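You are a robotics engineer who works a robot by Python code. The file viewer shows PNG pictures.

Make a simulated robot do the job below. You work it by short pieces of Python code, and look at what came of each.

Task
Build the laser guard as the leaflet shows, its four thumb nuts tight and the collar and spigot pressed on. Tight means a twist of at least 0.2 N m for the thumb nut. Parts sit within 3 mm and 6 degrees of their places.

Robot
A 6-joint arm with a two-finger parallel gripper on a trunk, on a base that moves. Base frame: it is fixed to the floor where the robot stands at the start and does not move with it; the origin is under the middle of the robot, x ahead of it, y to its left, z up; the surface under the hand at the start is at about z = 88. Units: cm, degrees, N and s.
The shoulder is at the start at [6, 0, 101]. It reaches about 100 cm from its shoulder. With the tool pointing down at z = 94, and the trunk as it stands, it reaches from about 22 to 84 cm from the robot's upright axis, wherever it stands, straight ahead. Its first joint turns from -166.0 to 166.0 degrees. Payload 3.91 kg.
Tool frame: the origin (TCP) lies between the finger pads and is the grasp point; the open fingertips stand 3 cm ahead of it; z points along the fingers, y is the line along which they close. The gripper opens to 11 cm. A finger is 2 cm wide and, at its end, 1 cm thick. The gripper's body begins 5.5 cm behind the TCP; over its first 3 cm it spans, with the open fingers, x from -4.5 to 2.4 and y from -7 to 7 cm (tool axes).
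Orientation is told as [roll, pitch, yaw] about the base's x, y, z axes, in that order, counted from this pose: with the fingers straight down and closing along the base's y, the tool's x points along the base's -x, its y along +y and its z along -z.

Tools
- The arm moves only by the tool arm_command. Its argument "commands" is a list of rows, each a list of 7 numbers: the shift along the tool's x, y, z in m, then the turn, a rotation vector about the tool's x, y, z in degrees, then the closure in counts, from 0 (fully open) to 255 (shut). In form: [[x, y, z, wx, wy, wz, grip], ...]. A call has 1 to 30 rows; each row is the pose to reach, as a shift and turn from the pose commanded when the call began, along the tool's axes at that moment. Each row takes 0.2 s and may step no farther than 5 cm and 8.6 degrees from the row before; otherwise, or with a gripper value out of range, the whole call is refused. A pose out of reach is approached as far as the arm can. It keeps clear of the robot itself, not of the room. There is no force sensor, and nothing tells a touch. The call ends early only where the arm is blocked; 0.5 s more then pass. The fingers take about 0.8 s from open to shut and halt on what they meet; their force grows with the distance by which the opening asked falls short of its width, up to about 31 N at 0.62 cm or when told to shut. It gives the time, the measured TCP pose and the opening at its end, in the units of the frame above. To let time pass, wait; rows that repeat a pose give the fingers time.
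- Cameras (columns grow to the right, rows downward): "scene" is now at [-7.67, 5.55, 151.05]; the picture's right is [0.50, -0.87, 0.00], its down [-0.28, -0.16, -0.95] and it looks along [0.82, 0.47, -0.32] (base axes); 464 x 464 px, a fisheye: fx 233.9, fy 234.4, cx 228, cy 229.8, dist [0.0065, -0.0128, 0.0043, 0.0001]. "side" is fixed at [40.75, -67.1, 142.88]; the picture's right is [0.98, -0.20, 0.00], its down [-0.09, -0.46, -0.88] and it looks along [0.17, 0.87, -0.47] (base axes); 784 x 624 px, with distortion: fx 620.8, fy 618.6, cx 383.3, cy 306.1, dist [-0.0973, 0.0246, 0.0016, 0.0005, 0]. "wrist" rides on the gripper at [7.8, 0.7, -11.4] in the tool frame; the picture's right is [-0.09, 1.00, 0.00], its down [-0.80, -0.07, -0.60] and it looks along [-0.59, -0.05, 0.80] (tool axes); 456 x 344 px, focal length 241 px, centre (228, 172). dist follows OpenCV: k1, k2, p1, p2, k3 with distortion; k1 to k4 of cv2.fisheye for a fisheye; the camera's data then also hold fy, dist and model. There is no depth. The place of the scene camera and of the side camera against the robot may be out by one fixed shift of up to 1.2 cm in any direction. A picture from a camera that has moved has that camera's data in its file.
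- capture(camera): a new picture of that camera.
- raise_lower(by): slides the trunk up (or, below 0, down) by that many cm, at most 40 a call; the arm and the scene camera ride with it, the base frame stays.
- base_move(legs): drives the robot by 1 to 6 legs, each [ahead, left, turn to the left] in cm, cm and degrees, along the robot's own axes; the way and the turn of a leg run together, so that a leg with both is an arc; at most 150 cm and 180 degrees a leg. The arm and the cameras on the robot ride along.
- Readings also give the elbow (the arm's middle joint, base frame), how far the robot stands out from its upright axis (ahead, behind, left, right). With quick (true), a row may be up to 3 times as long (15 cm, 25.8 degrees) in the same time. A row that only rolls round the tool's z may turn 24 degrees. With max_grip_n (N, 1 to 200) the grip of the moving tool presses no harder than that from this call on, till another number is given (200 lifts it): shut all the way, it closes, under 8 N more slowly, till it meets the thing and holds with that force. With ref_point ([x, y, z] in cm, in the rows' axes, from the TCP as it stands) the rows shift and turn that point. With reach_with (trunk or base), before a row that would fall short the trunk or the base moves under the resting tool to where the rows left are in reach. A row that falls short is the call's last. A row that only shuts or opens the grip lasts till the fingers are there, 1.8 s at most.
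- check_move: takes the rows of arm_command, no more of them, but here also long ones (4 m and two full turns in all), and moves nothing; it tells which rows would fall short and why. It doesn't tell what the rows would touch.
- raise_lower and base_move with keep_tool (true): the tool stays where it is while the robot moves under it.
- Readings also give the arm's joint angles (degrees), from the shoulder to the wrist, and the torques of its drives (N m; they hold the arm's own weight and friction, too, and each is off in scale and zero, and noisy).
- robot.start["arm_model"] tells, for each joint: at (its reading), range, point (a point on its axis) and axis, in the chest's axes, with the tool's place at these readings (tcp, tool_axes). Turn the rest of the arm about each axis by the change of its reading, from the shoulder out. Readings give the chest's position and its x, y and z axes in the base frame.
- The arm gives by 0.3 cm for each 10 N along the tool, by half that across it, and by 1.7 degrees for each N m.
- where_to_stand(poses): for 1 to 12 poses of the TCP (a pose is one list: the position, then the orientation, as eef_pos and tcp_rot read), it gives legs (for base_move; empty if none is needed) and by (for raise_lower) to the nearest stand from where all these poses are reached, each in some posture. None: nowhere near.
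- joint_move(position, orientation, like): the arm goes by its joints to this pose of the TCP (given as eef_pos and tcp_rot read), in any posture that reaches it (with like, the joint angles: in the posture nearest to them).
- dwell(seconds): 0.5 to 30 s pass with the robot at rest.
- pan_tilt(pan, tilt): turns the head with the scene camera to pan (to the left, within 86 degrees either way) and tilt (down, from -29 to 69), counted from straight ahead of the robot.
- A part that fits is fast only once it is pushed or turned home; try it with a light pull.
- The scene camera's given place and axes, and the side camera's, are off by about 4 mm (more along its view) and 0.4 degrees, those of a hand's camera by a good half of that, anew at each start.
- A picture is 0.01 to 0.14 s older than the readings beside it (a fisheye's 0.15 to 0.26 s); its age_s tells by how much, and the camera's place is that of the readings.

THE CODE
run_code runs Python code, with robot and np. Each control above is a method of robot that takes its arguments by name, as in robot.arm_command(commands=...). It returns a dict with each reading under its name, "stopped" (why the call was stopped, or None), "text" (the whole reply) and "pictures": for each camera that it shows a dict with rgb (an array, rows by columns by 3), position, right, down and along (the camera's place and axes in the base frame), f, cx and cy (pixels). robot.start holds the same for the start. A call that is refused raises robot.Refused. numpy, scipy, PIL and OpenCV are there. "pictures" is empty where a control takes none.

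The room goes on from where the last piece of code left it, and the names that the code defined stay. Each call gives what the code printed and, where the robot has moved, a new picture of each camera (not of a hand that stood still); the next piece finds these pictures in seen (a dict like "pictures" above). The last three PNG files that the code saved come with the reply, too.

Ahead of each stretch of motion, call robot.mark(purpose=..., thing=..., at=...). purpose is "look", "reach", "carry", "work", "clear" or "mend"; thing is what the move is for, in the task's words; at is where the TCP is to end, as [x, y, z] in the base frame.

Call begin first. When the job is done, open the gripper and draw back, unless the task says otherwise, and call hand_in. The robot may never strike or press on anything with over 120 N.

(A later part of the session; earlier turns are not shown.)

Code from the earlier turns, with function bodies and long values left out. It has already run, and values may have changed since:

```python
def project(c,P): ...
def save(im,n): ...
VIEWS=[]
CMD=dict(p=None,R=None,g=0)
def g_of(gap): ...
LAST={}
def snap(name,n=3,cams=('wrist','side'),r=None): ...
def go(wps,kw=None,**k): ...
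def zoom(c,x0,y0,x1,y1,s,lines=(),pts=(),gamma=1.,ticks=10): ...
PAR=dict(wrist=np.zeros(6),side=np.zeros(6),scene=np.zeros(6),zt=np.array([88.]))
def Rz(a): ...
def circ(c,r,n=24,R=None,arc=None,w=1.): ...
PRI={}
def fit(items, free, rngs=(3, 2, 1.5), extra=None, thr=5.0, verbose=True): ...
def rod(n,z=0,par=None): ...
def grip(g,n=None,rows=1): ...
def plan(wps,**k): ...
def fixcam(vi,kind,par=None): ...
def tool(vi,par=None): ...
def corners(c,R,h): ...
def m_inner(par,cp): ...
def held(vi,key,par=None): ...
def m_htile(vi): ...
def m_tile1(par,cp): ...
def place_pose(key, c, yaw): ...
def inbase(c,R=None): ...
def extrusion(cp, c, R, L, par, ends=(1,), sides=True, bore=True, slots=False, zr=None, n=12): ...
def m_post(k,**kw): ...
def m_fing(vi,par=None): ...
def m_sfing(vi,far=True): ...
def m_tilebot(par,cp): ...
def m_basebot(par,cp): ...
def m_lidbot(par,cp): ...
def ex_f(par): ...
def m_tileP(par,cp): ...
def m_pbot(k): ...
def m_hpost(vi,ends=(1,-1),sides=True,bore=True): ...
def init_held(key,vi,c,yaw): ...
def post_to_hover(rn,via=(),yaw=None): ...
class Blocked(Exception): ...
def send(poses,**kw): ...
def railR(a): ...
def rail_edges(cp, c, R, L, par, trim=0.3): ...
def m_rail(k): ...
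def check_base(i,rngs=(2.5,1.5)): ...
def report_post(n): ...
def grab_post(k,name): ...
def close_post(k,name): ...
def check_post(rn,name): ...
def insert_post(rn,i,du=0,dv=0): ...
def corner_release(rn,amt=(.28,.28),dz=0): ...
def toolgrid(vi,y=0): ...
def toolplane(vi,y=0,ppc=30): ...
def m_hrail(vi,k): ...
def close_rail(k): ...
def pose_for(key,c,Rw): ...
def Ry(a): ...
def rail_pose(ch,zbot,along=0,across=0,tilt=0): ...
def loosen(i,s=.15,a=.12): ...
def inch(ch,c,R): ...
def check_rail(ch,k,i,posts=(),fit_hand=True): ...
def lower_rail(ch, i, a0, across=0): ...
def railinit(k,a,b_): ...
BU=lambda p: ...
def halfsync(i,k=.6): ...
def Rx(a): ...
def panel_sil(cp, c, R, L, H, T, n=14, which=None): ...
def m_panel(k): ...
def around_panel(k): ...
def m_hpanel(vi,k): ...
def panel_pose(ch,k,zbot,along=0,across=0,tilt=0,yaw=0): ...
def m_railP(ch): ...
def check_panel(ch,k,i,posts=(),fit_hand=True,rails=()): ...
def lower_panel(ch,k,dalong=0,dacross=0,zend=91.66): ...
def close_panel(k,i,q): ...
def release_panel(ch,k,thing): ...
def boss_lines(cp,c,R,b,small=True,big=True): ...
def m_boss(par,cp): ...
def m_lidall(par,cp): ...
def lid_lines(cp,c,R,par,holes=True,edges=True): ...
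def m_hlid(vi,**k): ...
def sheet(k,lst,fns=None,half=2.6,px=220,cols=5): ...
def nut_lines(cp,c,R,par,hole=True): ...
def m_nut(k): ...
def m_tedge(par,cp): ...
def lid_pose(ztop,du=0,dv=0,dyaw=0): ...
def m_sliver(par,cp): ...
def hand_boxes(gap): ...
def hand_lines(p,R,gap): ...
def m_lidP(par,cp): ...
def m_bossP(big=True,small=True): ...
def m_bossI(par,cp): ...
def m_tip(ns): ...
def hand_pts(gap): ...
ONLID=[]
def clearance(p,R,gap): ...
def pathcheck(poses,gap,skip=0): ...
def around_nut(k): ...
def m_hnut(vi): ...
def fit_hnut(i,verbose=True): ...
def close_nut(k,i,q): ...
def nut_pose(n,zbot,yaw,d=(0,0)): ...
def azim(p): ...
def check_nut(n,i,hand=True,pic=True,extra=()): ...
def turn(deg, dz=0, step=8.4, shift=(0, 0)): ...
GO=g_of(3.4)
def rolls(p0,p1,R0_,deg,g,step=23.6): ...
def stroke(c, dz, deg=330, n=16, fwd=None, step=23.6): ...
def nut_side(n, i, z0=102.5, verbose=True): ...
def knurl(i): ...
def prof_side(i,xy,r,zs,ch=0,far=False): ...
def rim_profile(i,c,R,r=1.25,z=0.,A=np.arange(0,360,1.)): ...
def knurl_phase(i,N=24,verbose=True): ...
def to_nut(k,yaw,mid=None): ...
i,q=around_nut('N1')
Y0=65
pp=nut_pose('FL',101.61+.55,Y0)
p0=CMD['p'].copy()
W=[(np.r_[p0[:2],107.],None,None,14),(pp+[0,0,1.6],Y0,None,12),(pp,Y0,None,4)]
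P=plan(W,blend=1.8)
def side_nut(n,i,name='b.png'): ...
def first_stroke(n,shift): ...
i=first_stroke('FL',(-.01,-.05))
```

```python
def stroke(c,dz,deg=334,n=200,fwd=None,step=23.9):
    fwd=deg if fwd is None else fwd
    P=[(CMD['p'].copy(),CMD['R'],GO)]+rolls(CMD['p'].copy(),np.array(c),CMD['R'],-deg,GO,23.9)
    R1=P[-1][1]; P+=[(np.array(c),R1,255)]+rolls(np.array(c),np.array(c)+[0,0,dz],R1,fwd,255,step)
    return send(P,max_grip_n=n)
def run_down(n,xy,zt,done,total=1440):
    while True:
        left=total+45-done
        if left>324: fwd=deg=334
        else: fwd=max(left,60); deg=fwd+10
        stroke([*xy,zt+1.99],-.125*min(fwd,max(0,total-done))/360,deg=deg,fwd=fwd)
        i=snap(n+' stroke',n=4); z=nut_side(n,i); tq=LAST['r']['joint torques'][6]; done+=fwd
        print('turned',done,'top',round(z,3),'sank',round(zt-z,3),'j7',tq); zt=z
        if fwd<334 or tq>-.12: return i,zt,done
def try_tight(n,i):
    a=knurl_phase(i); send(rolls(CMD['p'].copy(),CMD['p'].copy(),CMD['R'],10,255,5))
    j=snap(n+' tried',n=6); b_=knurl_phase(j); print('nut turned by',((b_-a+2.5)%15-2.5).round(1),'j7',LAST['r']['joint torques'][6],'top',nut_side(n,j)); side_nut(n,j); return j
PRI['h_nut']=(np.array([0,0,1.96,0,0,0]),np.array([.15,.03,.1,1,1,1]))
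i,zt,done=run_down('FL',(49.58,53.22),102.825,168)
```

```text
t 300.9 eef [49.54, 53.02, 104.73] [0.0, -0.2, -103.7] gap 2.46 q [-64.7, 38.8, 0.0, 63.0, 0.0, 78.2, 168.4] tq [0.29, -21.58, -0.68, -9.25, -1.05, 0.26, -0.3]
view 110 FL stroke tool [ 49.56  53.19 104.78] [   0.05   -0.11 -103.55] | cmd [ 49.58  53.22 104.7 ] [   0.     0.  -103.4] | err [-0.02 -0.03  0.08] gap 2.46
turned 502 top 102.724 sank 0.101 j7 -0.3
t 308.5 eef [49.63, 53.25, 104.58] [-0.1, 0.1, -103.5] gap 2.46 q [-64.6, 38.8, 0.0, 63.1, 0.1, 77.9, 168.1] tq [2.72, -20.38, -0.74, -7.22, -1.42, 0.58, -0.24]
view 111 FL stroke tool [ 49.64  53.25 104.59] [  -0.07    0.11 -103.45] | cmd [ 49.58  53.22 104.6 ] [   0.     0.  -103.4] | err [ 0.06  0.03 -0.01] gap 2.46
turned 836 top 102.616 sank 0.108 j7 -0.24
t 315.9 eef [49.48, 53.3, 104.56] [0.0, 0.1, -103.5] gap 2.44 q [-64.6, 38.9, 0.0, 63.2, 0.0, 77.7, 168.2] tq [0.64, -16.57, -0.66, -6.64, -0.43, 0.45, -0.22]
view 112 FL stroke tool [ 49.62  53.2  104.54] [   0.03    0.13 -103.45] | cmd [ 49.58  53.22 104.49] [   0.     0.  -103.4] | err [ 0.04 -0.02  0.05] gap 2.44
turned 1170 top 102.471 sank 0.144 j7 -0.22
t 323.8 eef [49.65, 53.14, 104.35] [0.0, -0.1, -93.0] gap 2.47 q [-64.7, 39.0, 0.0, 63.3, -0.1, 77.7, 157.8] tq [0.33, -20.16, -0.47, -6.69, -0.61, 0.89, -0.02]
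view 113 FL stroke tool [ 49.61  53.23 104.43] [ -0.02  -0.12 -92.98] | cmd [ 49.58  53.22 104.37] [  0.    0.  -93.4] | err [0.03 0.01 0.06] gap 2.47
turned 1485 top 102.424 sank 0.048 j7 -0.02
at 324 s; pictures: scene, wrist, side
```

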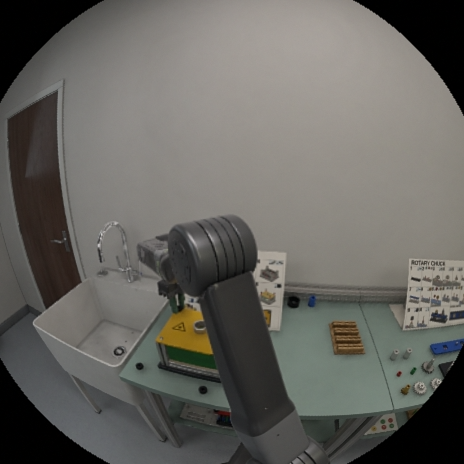

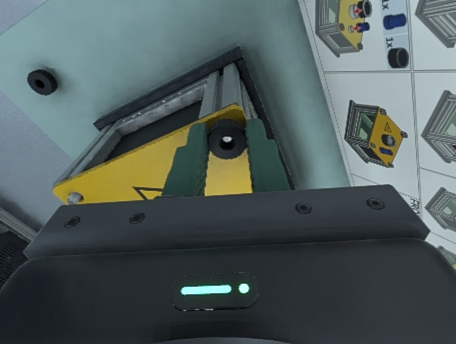

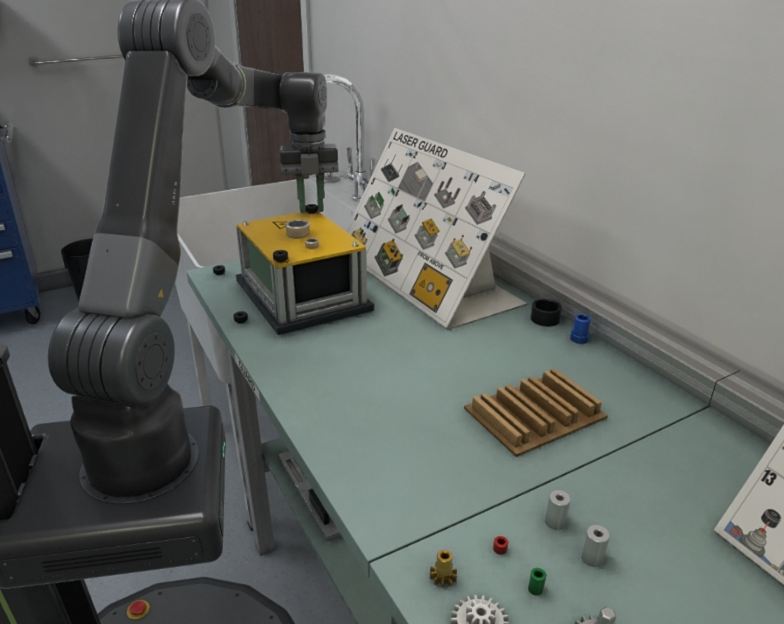

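```python
j=try_tight('FL',i)
```

```text
113 in tool [12.2  9.6] amp [0.342 0.002] in room [ 0.2 12.6]
t 324.6 eef [49.66, 53.14, 104.35] [0.1, -0.2, -102.9] gap 2.47 q [-64.7, 39.0, 0.0, 63.2, -0.1, 77.8, 167.6] tq [0.11, -20.22, -0.62, -6.55, -0.34, 0.84, 0.07]
view 114 FL tried tool [ 49.63  53.26 104.52] [   0.16   -0.21 -102.87] | cmd [ 49.58  53.22 104.37] [   0.     0.  -103.4] | err [0.05 0.04 0.15] gap 2.47
114 in tool [11.5  0.2] amp [0.507 0.023] in room [ 9.4 13. ]
nut turned by [9.2 0.5] j7 0.07 top 102.41835535069238
at 325 s; pictures: scene, wrist, side, b.png
```

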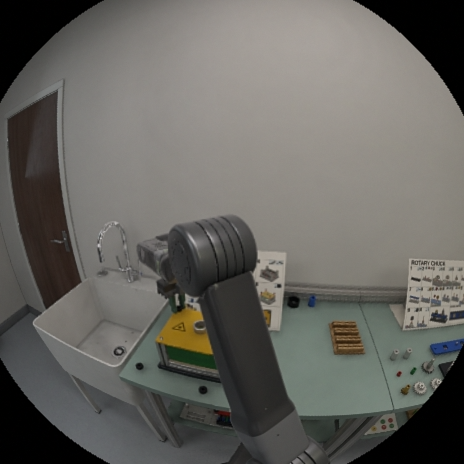

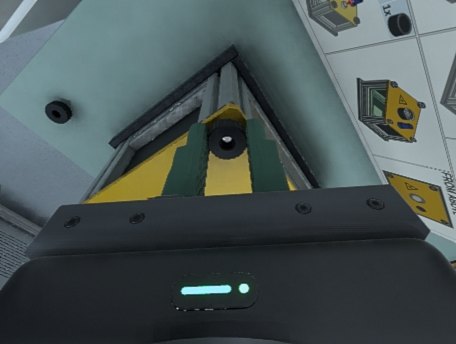

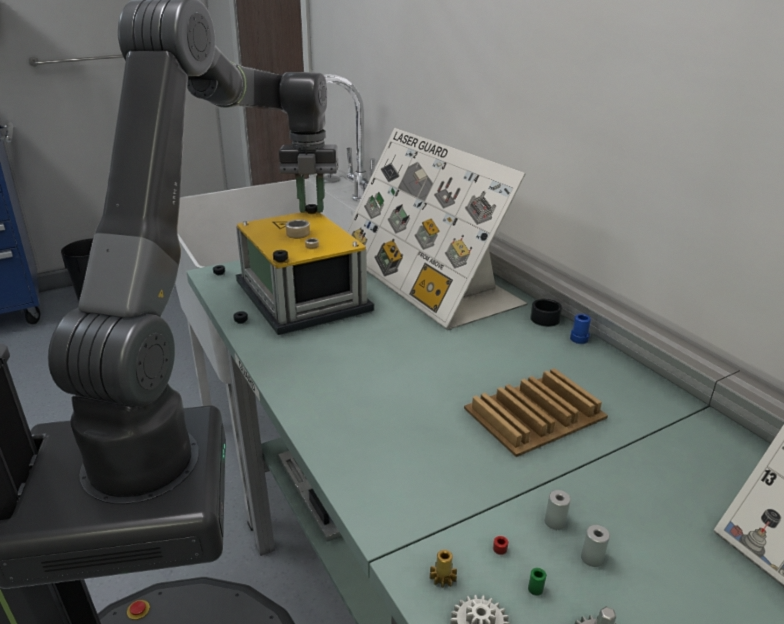

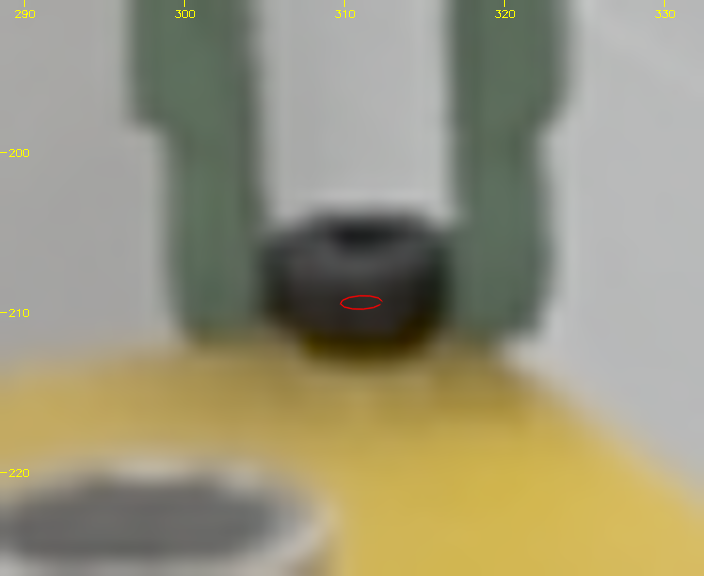

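```python
ONLID.append('FL')
robot.mark(purpose='clear',thing='thumb nut',at=list((CMD['p']+[0,0,4]).round(1)))
grip(GO)
t,W=to_nut('N2',-2); W[0]=(W[0][0]-[0,0,1.2],)+W[0][1:]; W[1]=(W[1][0]-[0,0,3],)+W[1][1:]
P=plan(W,blend=1.8,w=41); pathcheck(P,3.8,skip=3)
robot.mark(purpose='reach',thing='thumb nut',at=list(t.round(1)))
if min(min(clearance(p,R,3.8).values()) for p,R,g in P[3:])>1:
    send(P)
    i,q=around_nut('N2')
```

```text
t 325.3 eef [49.54, 53.17, 104.42] [-0.3, 0.1, -103.4] gap 3.35 q [-64.6, 38.8, 0.0, 63.5, 0.3, 77.5, 168.0] tq [2.63, -19.19, -0.86, -7.91, -0.99, 0.64, -0.29]
21 rows; least clearance {'guard': (np.float64(2.13), 8), 'plate': (np.float64(3.01), 20), 'boss': (np.float64(8.54), 3), 'rods': (np.float64(1.37), 4)}
t 330.6 eef [29.47, 55.91, 91.24] [0.3, -0.3, -2.1] gap 3.78 q [-85.7, 42.1, 0.0, 82.0, -0.2, 55.4, 88.0] tq [2.26, -18.55, -0.75, -5.22, -0.88, 0.54, -0.36]
view 115 N2 around tool [29.49 55.95 91.24] [ 0.22 -0.14 -2.  ] | cmd [29.52 55.8  91.33] [ 0.  0. -2.] | err [-0.03  0.15 -0.09] gap 3.78
tmp [29.393 55.847] sd [0.008 0.009]
115w:33/0.16
nut in the tool [ 0.1  -0.11  1.93]
at 331 s; pictures: scene, wrist, side, a.png
```

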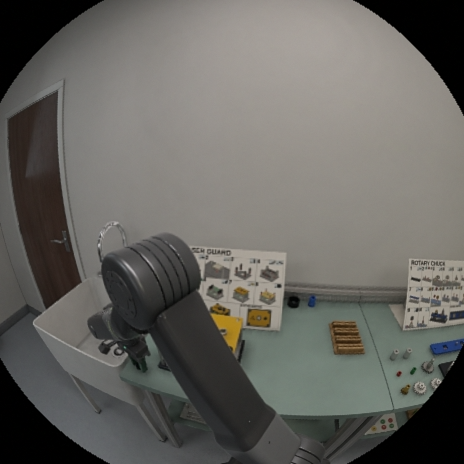

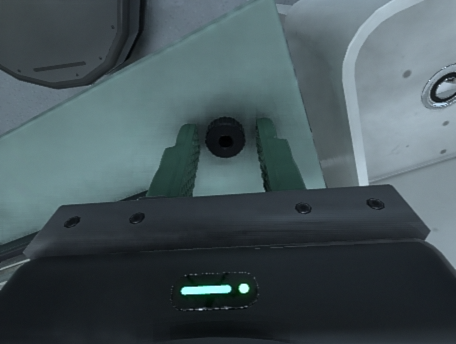

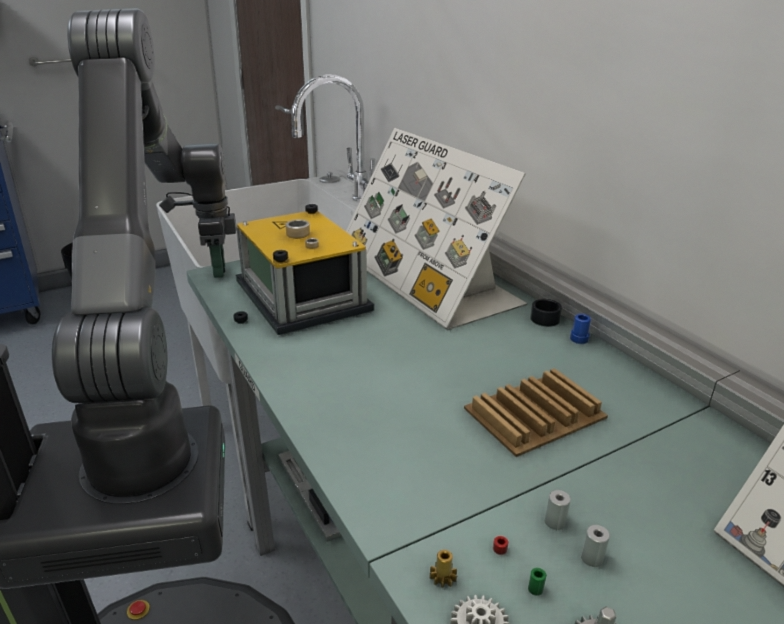

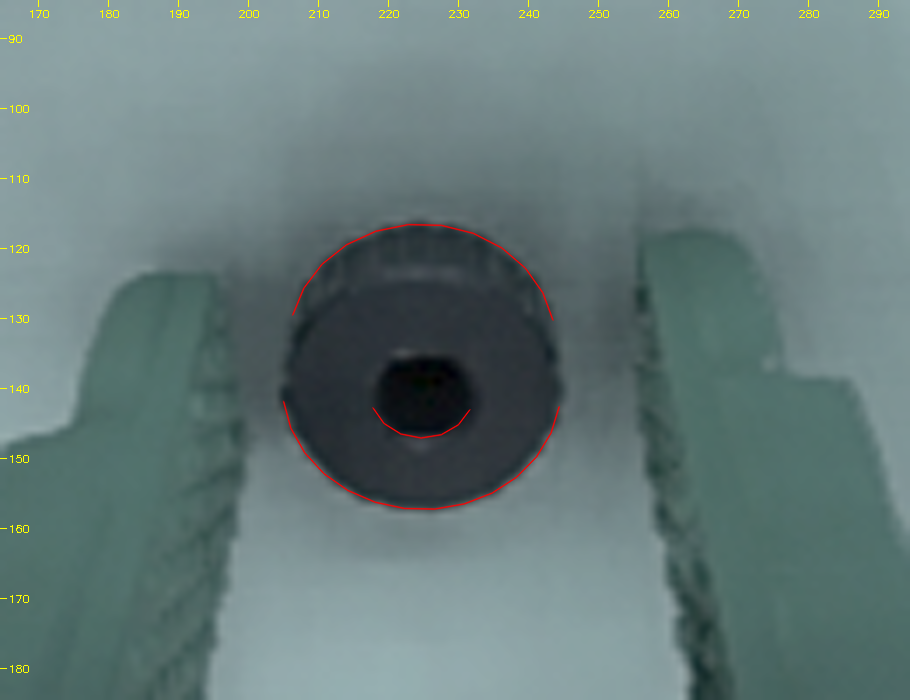

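```python
j=close_nut('N2',i,q)
Y0=125; pp=nut_pose('NL',101.61+.55,Y0); p0=CMD['p'].copy()
W=[(p0+[0,0,7],None,None,14),(np.r_[p0[:2],107.2],50,None),(pp+[0,0,1.6],Y0,None),(pp,Y0,None,4)]
P=plan(W,blend=1.8); pathcheck(P,2.5)
if 2.3<LAST['r']['finger_gap']<2.7 and min(min(clearance(p,R,2.5).values()) for p,R,g in P)>1:
    robot.mark(purpose='carry',thing='thumb nut',at=list(pp.round(1)))
    send(P)
    i=snap('N2 hover'); e=check_nut('NL',i); side_nut('NL',i); print(nut_side('NL',i))
```

```text
t 331.4 eef [29.59, 55.93, 91.38] [0.3, -0.3, -2.1] gap 2.51 q [-85.8, 42.2, 0.0, 81.8, -0.3, 55.6, 88.1] tq [2.0, -18.73, -0.96, -4.68, -0.89, 0.57, -0.27]
view 116 N2 gripped tool [29.55 55.95 91.22] [ 0.16 -0.23 -2.11] | cmd [29.52 55.8  91.33] [ 0.  0. -2.] | err [ 0.02  0.15 -0.11] gap 2.51
h_nut [ 0.08  -0.005  1.959  0.     0.     0.   ] sd [0.019 0.01  0.033]
116w:32/0.16
22 rows; least clearance {'guard': (np.float64(1.52), 21), 'plate': (np.float64(3.61), 0), 'boss': (np.float64(8.65), 20), 'rods': (np.float64(1.18), 21)}
t 336.1 eef [36.03, 49.23, 105.65] [-0.3, 0.2, 124.8] gap 2.51 q [-77.3, 26.5, 0.0, 81.0, -0.3, 72.3, -47.3] tq [1.67, -14.6, -0.68, -6.71, -1.07, 0.55, -0.26]
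view 117 N2 hover tool [ 36.04  49.23 105.62] [ -0.32   0.2  124.76] | cmd [ 36.17  49.2  105.47] [  0.   0. 125.] | err [-0.13  0.03  0.15] gap 2.51
v117 [ 0.061  0.017 -0.012  0.002 -0.004  0.   ] sd [0.041 0.055 0.105 0.078 0.077 0.071]
117w:21/0.08 117w:0/0.00
h [ 0.073 -0.009  1.966] nut bottom off the rod [ -0.044   0.06  102.295] tilt [-0.32  0.2 ]
103.51947578994753
at 336 s; pictures: scene, wrist, side, a.png, b.png
```

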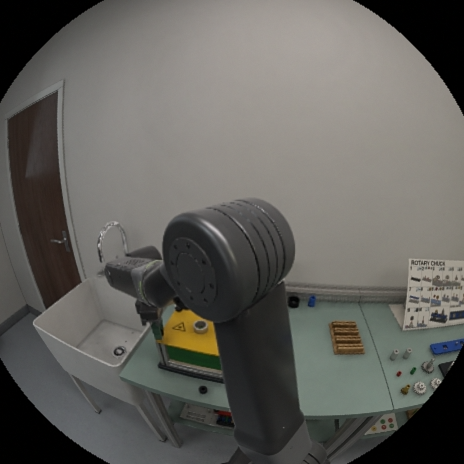

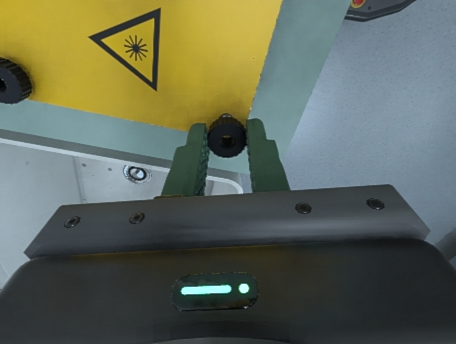

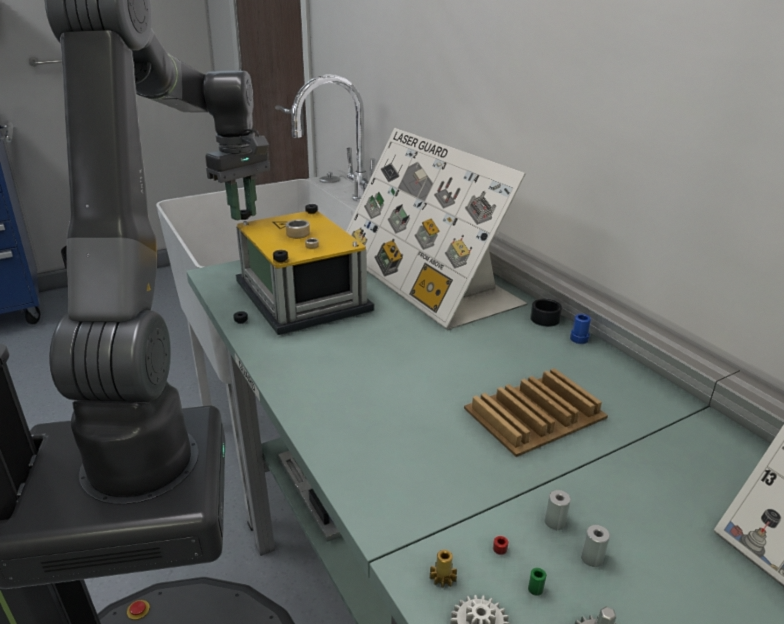

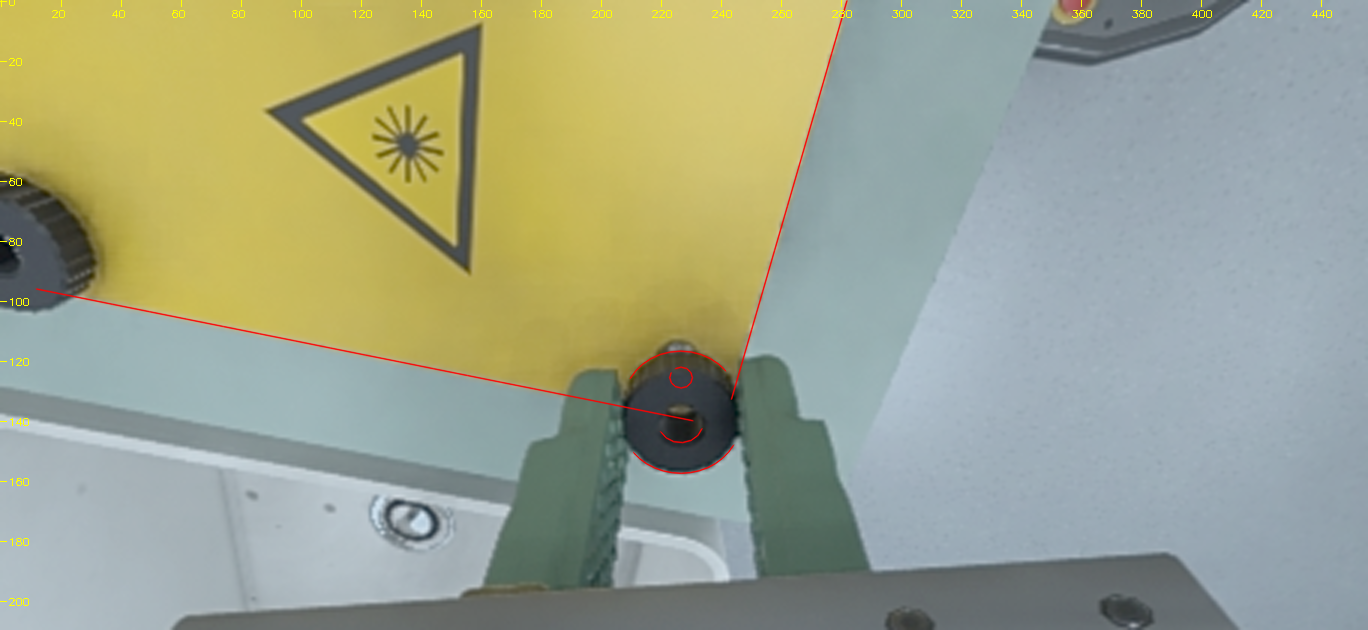

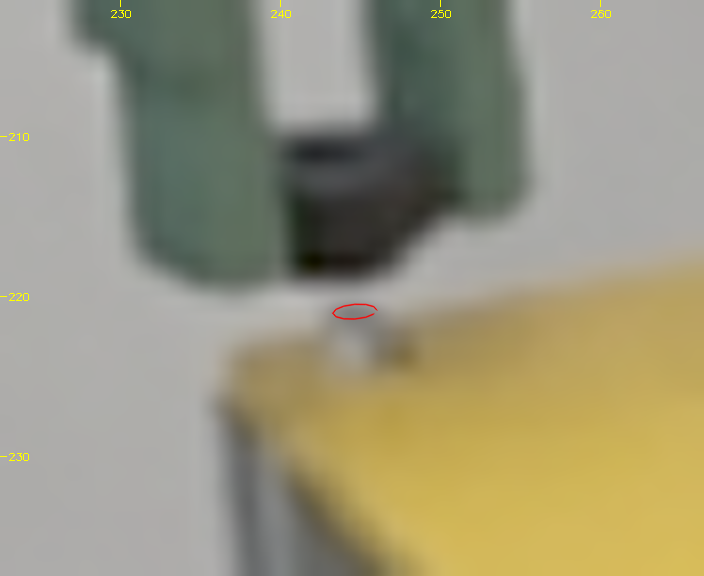

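```python
p0=CMD['p'].copy()
go([(p0+[.03,-.14,-.3],None,None,1.5),(np.r_[p0[:2]+[.03,-.14],104.62],None,None,1.2)],blend=.1)
i=snap('N2 on rod'); e=check_nut('NL',i,pic=False); print(nut_side('NL',i)); side_nut('NL',i)
```

```text
t 337.1 eef [36.19, 49.13, 104.95] [-0.3, 0.1, 124.8] gap 2.51 q [-77.1, 26.8, 0.0, 81.7, -0.3, 71.3, -47.5] tq [3.18, -10.68, -0.75, -4.5, -0.82, 0.49, -0.32]
view 118 N2 on rod tool [ 36.13  49.04 104.94] [ -0.26   0.17 124.82] | cmd [ 36.2   49.06 104.62] [  0.   0. 125.] | err [-0.06 -0.02  0.32] gap 2.51
v118 [ 0.107  0.084  0.004  0.01  -0.008 -0.012] sd [0.043 0.057 0.104 0.078 0.077 0.073]
118w:19/0.06 118w:0/0.00
h [ 0.077 -0.005  1.964] nut bottom off the rod [  0.091  -0.072 101.626] tilt [-0.27  0.17]
102.90098506553609
at 337 s; pictures: scene, wrist, side, b.png
```

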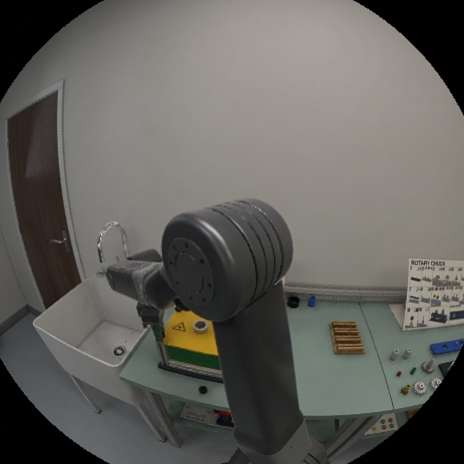

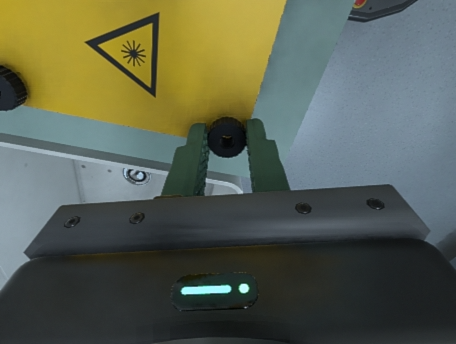

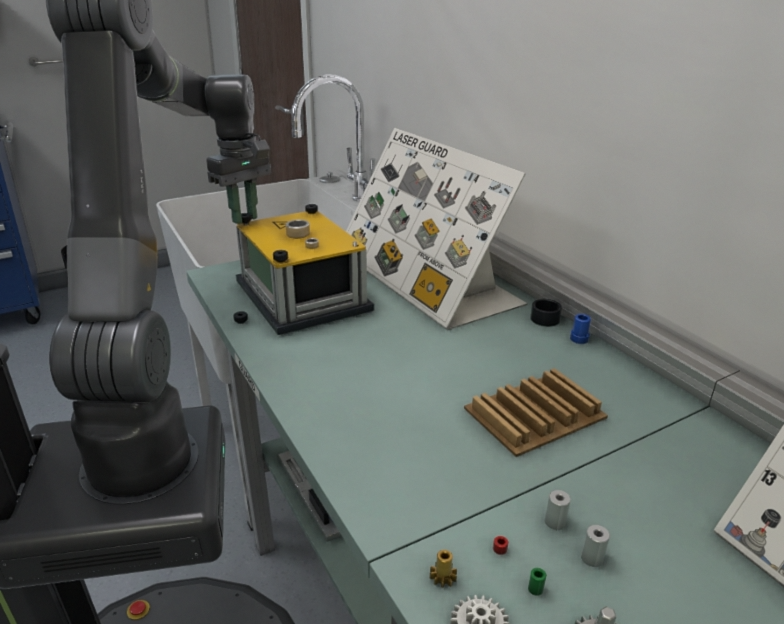

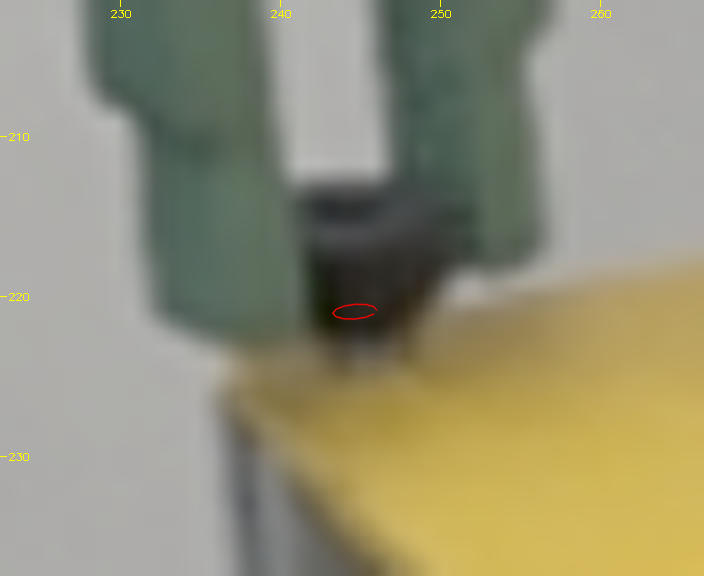

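```python
d0=168-LAST['r']['joint angles'][6]
i=first_stroke('NL',(-.02,0))
print(d0, CMD['p']+CMD['R']@np.r_[PAR['h_nut'][:2],0])
```

```text
t 340.3 eef [36.26, 48.96, 104.78] [-0.1, -0.1, -90.1] gap 2.51 q [-76.8, 26.9, 0.0, 81.6, 0.2, 71.5, 167.0] tq [3.55, -12.37, -0.61, -4.81, -1.39, 0.82, -0.34]
view 119 NL turned tool [ 36.18  49.02 104.81] [ -0.15   0.01 -90.14] | cmd [ 36.23  48.92 104.62] [  0.    0.  -90.5] | err [-0.04  0.1   0.19] gap 2.51
t 340.6 eef [36.26, 48.96, 104.78] [-0.1, -0.2, -90.1] gap 2.51 q [-76.8, 26.8, 0.0, 81.6, 0.2, 71.6, 167.1] tq [3.42, -17.8, -0.69, -8.64, -2.11, 0.85, -0.2]
view 120 NL pull tool [ 36.18  49.02 104.8 ] [ -0.19  -0.05 -90.18] | cmd [ 36.23  48.92 105.01] [  0.    0.  -90.5] | err [-0.05  0.1  -0.21] gap 2.51
v120 [ 0.093  0.029 -0.029  0.007 -0.011  0.011] sd [0.057 0.115 0.116 0.08  0.079 0.079]
120w:3/0.15 120w:0/0.00
h [ 0.082 -0.004  1.949] nut bottom off the rod [  0.049  -0.001 101.474] tilt [-0.18 -0.04]
top 102.83230428666285 102.82797495739582
215.5 [ 36.22592247  49.00177545 105.01278987]
at 341 s; pictures: scene, wrist, side, b.png
```

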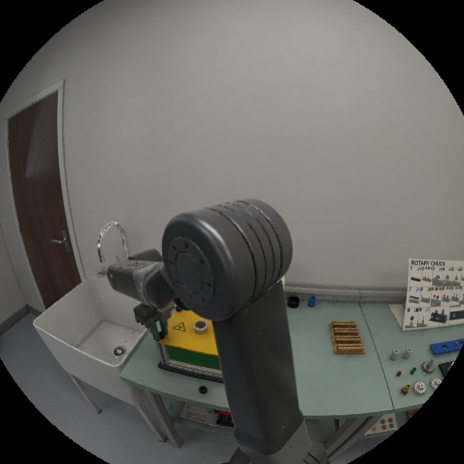

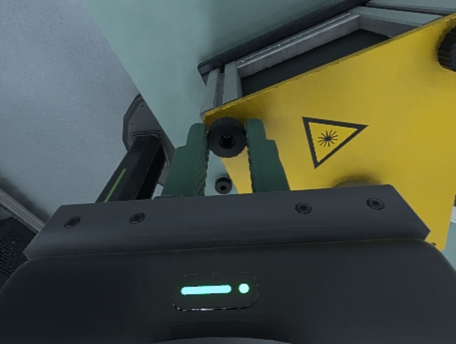

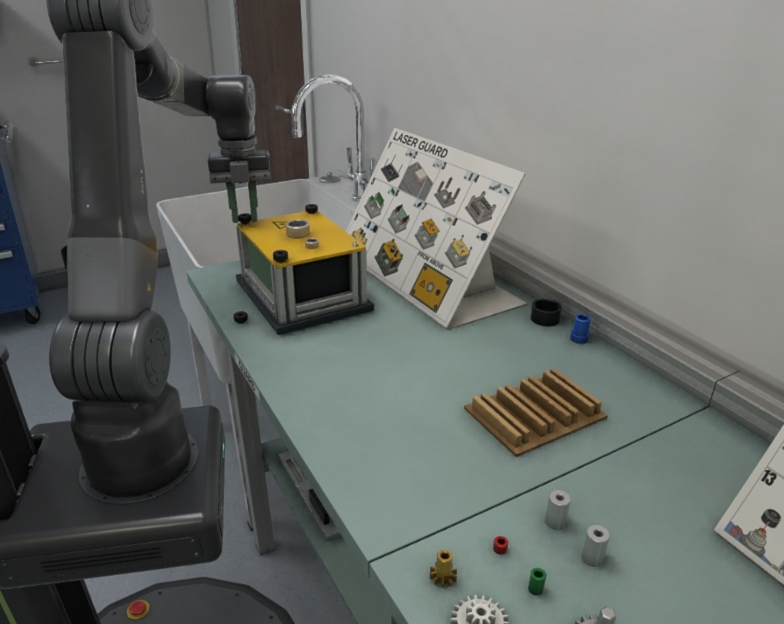

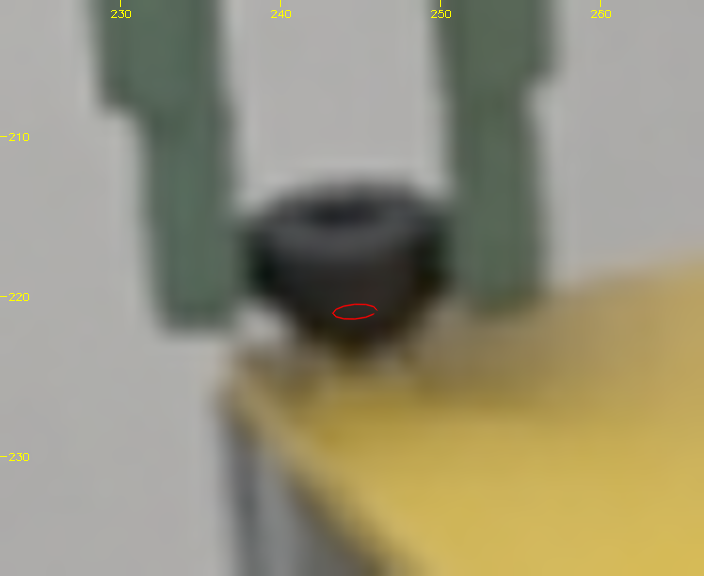

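```python
PRI['h_nut']=(np.array([0,0,1.96,0,0,0]),np.array([.15,.03,.1,1,1,1]))
i,zt,done=run_down('NL',(36.21,49.06),102.83,215,total=1410)
if LAST['r']['joint torques'][6]>-.15: j=try_tight('NL',i)
```

```text
t 348.3 eef [36.2, 49.06, 104.79] [0.1, -0.1, -90.6] gap 2.43 q [-76.9, 27.0, 0.0, 81.5, 0.1, 71.4, 167.6] tq [2.37, -13.17, -0.59, -7.23, -1.22, 0.41, -0.32]
view 121 NL stroke tool [ 36.32  49.14 104.9 ] [ -0.01  -0.16 -90.62] | cmd [ 36.21  49.06 104.7 ] [  0.    0.  -90.5] | err [0.11 0.08 0.2 ] gap 2.43
turned 549 top 102.688 sank 0.142 j7 -0.32
t 355.8 eef [36.25, 49.13, 104.54] [0.0, -0.1, -90.6] gap 2.47 q [-76.9, 27.2, 0.0, 81.8, 0.1, 71.0, 167.6] tq [2.85, -16.57, -0.82, -9.29, -1.91, 0.29, -0.22]
view 122 NL stroke tool [ 36.19  49.15 104.54] [ -0.01   0.   -90.65] | cmd [ 36.21  49.06 104.56] [  0.    0.  -90.5] | err [-0.02  0.09 -0.02] gap 2.47
turned 883 top 102.544 sank 0.144 j7 -0.22
t 363.5 eef [36.18, 48.85, 104.4] [0.1, -0.1, -90.7] gap 2.45 q [-77.0, 27.2, 0.0, 82.1, -0.1, 70.7, 167.8] tq [1.2, -14.81, -0.76, -9.35, -0.8, 0.14, -0.29]
view 123 NL stroke tool [ 36.22  49.02 104.33] [  0.1   -0.12 -90.74] | cmd [ 36.21  49.06 104.42] [  0.    0.  -90.5] | err [ 0.01 -0.04 -0.09] gap 2.45
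turned 1217 top 102.462 sank 0.082 j7 -0.29
t 369.7 eef [36.2, 48.86, 104.4] [-0.2, -0.1, -79.9] gap 2.47 q [-76.8, 27.2, 0.0, 82.1, 0.1, 70.8, 156.9] tq [3.24, -14.43, -0.88, -8.37, -1.37, 0.42, -0.11]
view 124 NL stroke tool [ 36.2   49.06 104.48] [ -0.05  -0.1  -79.99] | cmd [ 36.21  49.06 104.39] [  0.    0.  -80.5] | err [-0.01  0.    0.09] gap 2.47
turned 1455 top 102.362 sank 0.1 j7 -0.11
124 in tool [6.3 5.9] amp [0.017 0.048] in room [11.3 10.9]
t 370.6 eef [36.19, 49.08, 104.36] [0.1, 0.2, -90.1] gap 2.45 q [-77.0, 27.0, 0.0, 82.3, 0.0, 70.4, 167.1] tq [0.84, -14.91, -0.51, -7.15, -0.92, 0.68, -0.08]
view 125 NL tried tool [ 36.18  49.05 104.43] [  0.12   0.33 -90.13] | cmd [ 36.21  49.06 104.39] [  0.    0.  -90.5] | err [-0.03 -0.01  0.04] gap 2.45
125 in tool [2.2 6.2] amp [0.016 0.021] in room [2.3 6.3]
nut turned by [ 6.1 10.4] j7 -0.08 top 102.36113674140314
at 371 s; pictures: scene, wrist, side, b.png
```

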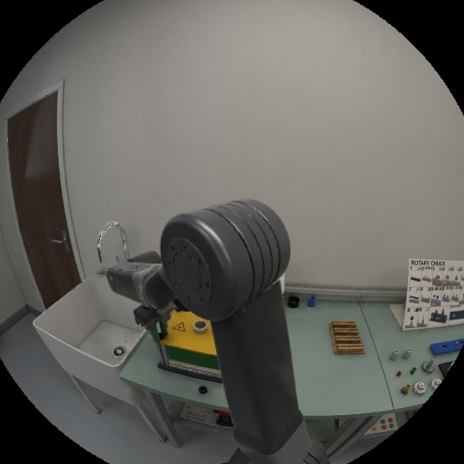

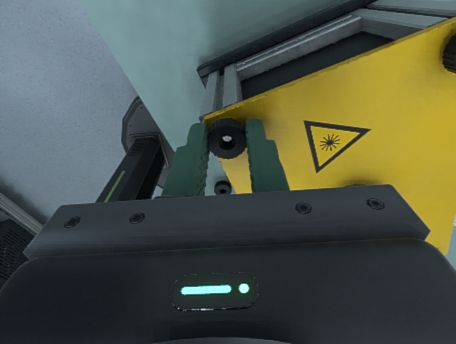

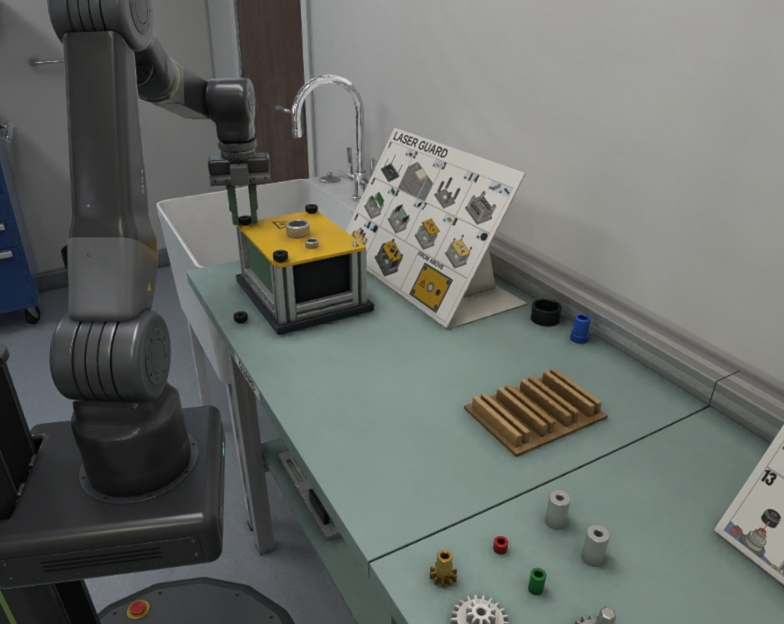

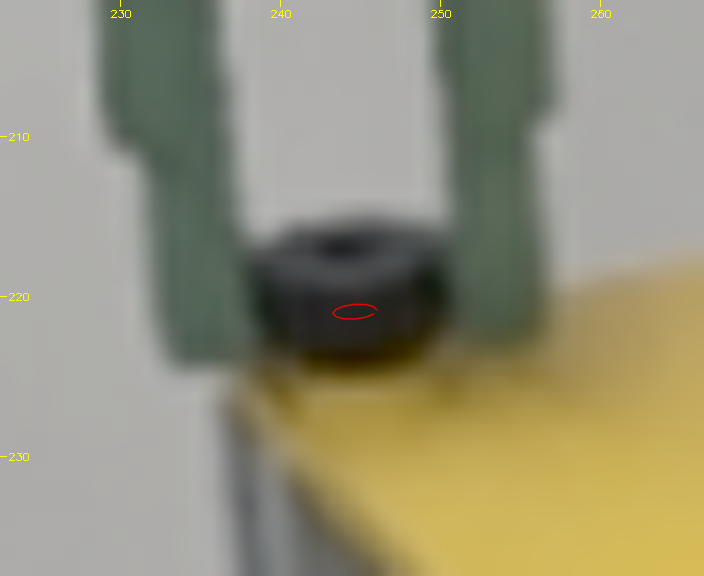

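```python
stroke([36.21,49.06,104.38],0,deg=100,fwd=88,step=12)
i=snap('NL tight',n=6); knurl_phase(i); print(nut_side('NL',i))
```

```text
t 375.6 eef [36.19, 49.11, 104.41] [-0.1, 0.0, -78.3] gap 2.49 q [-76.9, 27.1, 0.0, 82.0, 0.1, 70.8, 155.2] tq [1.99, -15.44, -0.61, -6.45, -0.92, 0.84, -0.13]
view 126 NL tight tool [ 36.2   49.17 104.4 ] [ -0.08  -0.01 -78.25] | cmd [ 36.21  49.06 104.38] [  0.    0.  -78.5] | err [-0.01  0.11  0.02] gap 2.49
126 in tool [13.7  0.2] amp [0.012 0.04 ] in room [1.9 3.4]
102.34795685437906
at 376 s; pictures: scene, wrist, side
```

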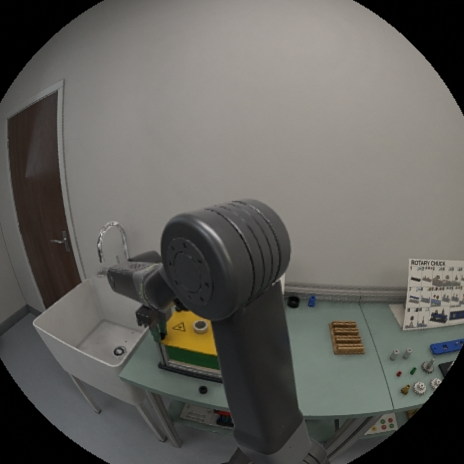

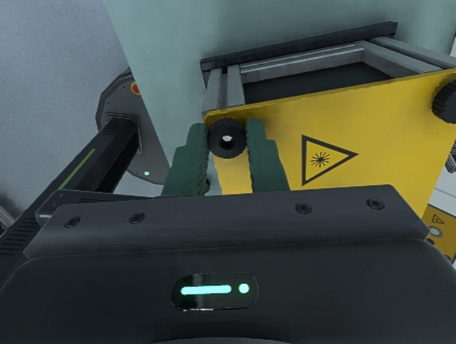

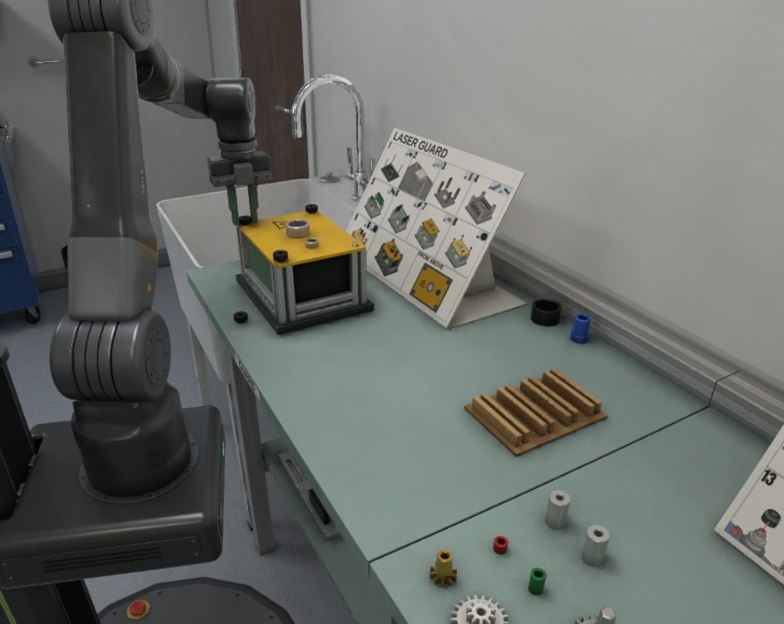

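```python
for s in range(2):
    send(rolls(CMD['p'].copy(),CMD['p'].copy(),CMD['R'],6,255,6))
    i=snap('NL try',n=6); knurl_phase(i)
    if LAST['r']['joint torques'][6]>0.0: break
print(nut_side('NL',i))
```

```text
t 376.2 eef [36.2, 49.06, 104.41] [-0.1, 0.0, -84.2] gap 2.49 q [-76.9, 27.1, 0.0, 82.1, 0.0, 70.8, 161.3] tq [1.54, -15.31, -0.56, -6.53, -0.81, 0.7, -0.07]
view 127 NL try tool [ 36.26  49.01 104.44] [  0.07  -0.1  -84.24] | cmd [ 36.21  49.06 104.38] [  0.    0.  -84.5] | err [ 0.05 -0.05  0.06] gap 2.49
127 in tool [7.3 8. ] amp [0.015 0.05 ] in room [1.6 2.3]
t 376.7 eef [36.18, 49.02, 104.44] [0.1, -0.1, -89.9] gap 2.46 q [-77.0, 27.1, 0.0, 82.1, -0.1, 70.9, 166.9] tq [1.74, -15.14, -0.89, -6.82, -0.55, 0.79, -0.02]
view 128 NL try tool [ 36.21  49.08 104.52] [  0.07  -0.08 -89.83] | cmd [ 36.21  49.06 104.38] [  0.    0.  -90.5] | err [-0.    0.02  0.14] gap 2.46
128 in tool [2.9 2.1] amp [0.009 0.051] in room [2.7 2. ]
102.3458061077874
at 377 s; pictures: scene, wrist, side
```

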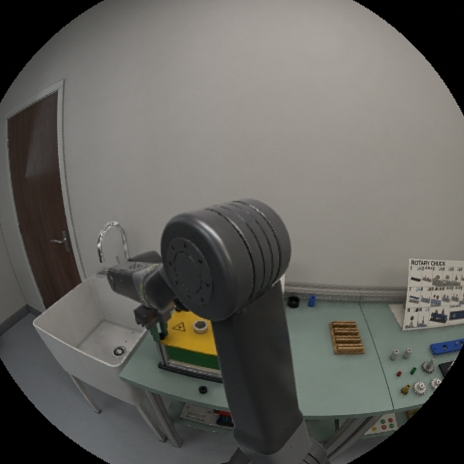

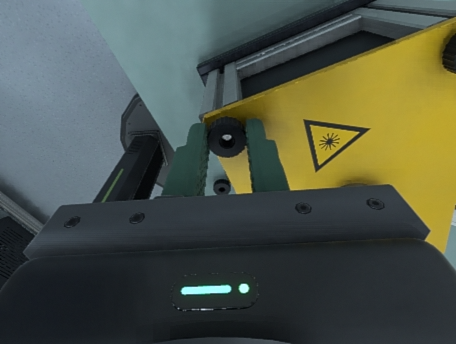

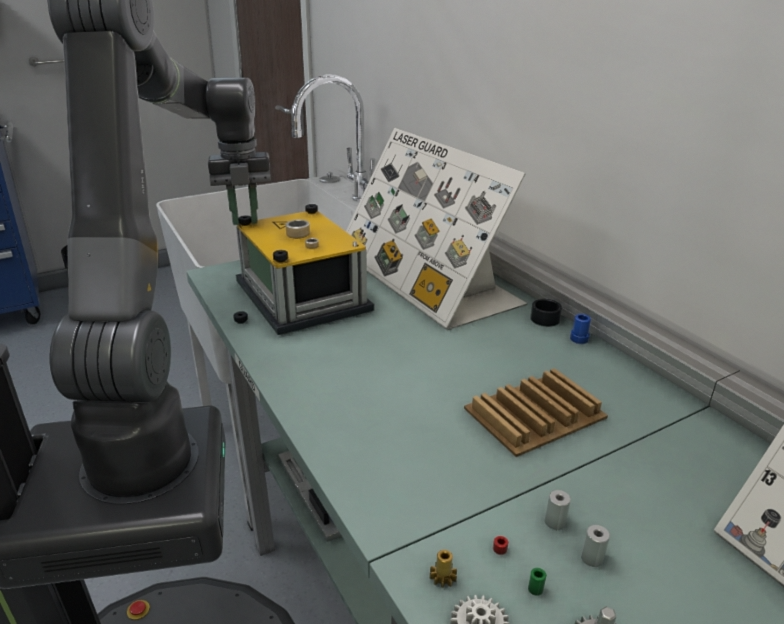

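```python
ONLID.append('NL')
robot.mark(purpose='clear',thing='thumb nut',at=list((CMD['p']+[0,0,4]).round(1)))
grip(GO)
t=np.r_[PAR['N3'],91.33]+Rz(17.2)@[-.4,0,0]; p0=CMD['p'].copy(); out=Rz(17.2)@[-1.,0,0]
W=[(p0+[0,0,2.9],-85,None,10),(t+out+[0,0,14],17.2,g_of(3.8)),(t+out*.6+[0,0,5],17.2,None,14),(t+[0,0,2.3],17.2,None,8),(t,17.2,None,5)]
P=plan(W,blend=1.5,w=41); pathcheck(P,3.8,skip=3)
robot.mark(purpose='reach',thing='thumb nut',at=list(t.round(1)))
if min(min(clearance(p,R,3.8).values()) for p,R,g in P[3:])>.8:
    send(P)
    i,q=around_nut('N3'); print(clearance(*tool(i),3.8))
```

```text
t 377.4 eef [36.09, 48.95, 104.5] [0.2, -0.3, -90.4] gap 3.34 q [-77.0, 27.0, 0.0, 82.1, -0.1, 71.0, 167.5] tq [2.0, -13.83, -0.87, -7.31, -1.08, 0.62, -0.24]
22 rows; least clearance {'guard': (np.float64(0.87), 20), 'plate': (np.float64(3.47), 20), 'boss': (np.float64(6.37), 5), 'rods': (np.float64(1.65), 4)}
t 382.8 eef [33.76, 33.79, 91.39] [0.1, -0.2, 17.1] gap 3.74 q [-75.0, 23.5, 0.0, 115.6, 0.0, 40.7, 58.0] tq [1.83, -9.41, -0.83, -3.24, -0.75, 0.54, -0.26]
view 129 N3 around tool [33.79 34.01 91.44] [ 0.12 -0.06 17.09] | cmd [33.75 33.68 91.33] [ 0.   0.  17.2] | err [0.04 0.33 0.11] gap 3.74
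tmp [34.038 33.969] sd [0.009 0.009]
129w:28/0.18
nut in the tool [-0.22 -0.12  2.13]
{'guard': np.float64(0.7423768716758463), 'plate': np.float64(3.3341530992456807), 'boss': np.float64(7.109773856692669), 'rods': np.float64(2.618962791167867)}
at 383 s; pictures: scene, wrist, side, a.png
```

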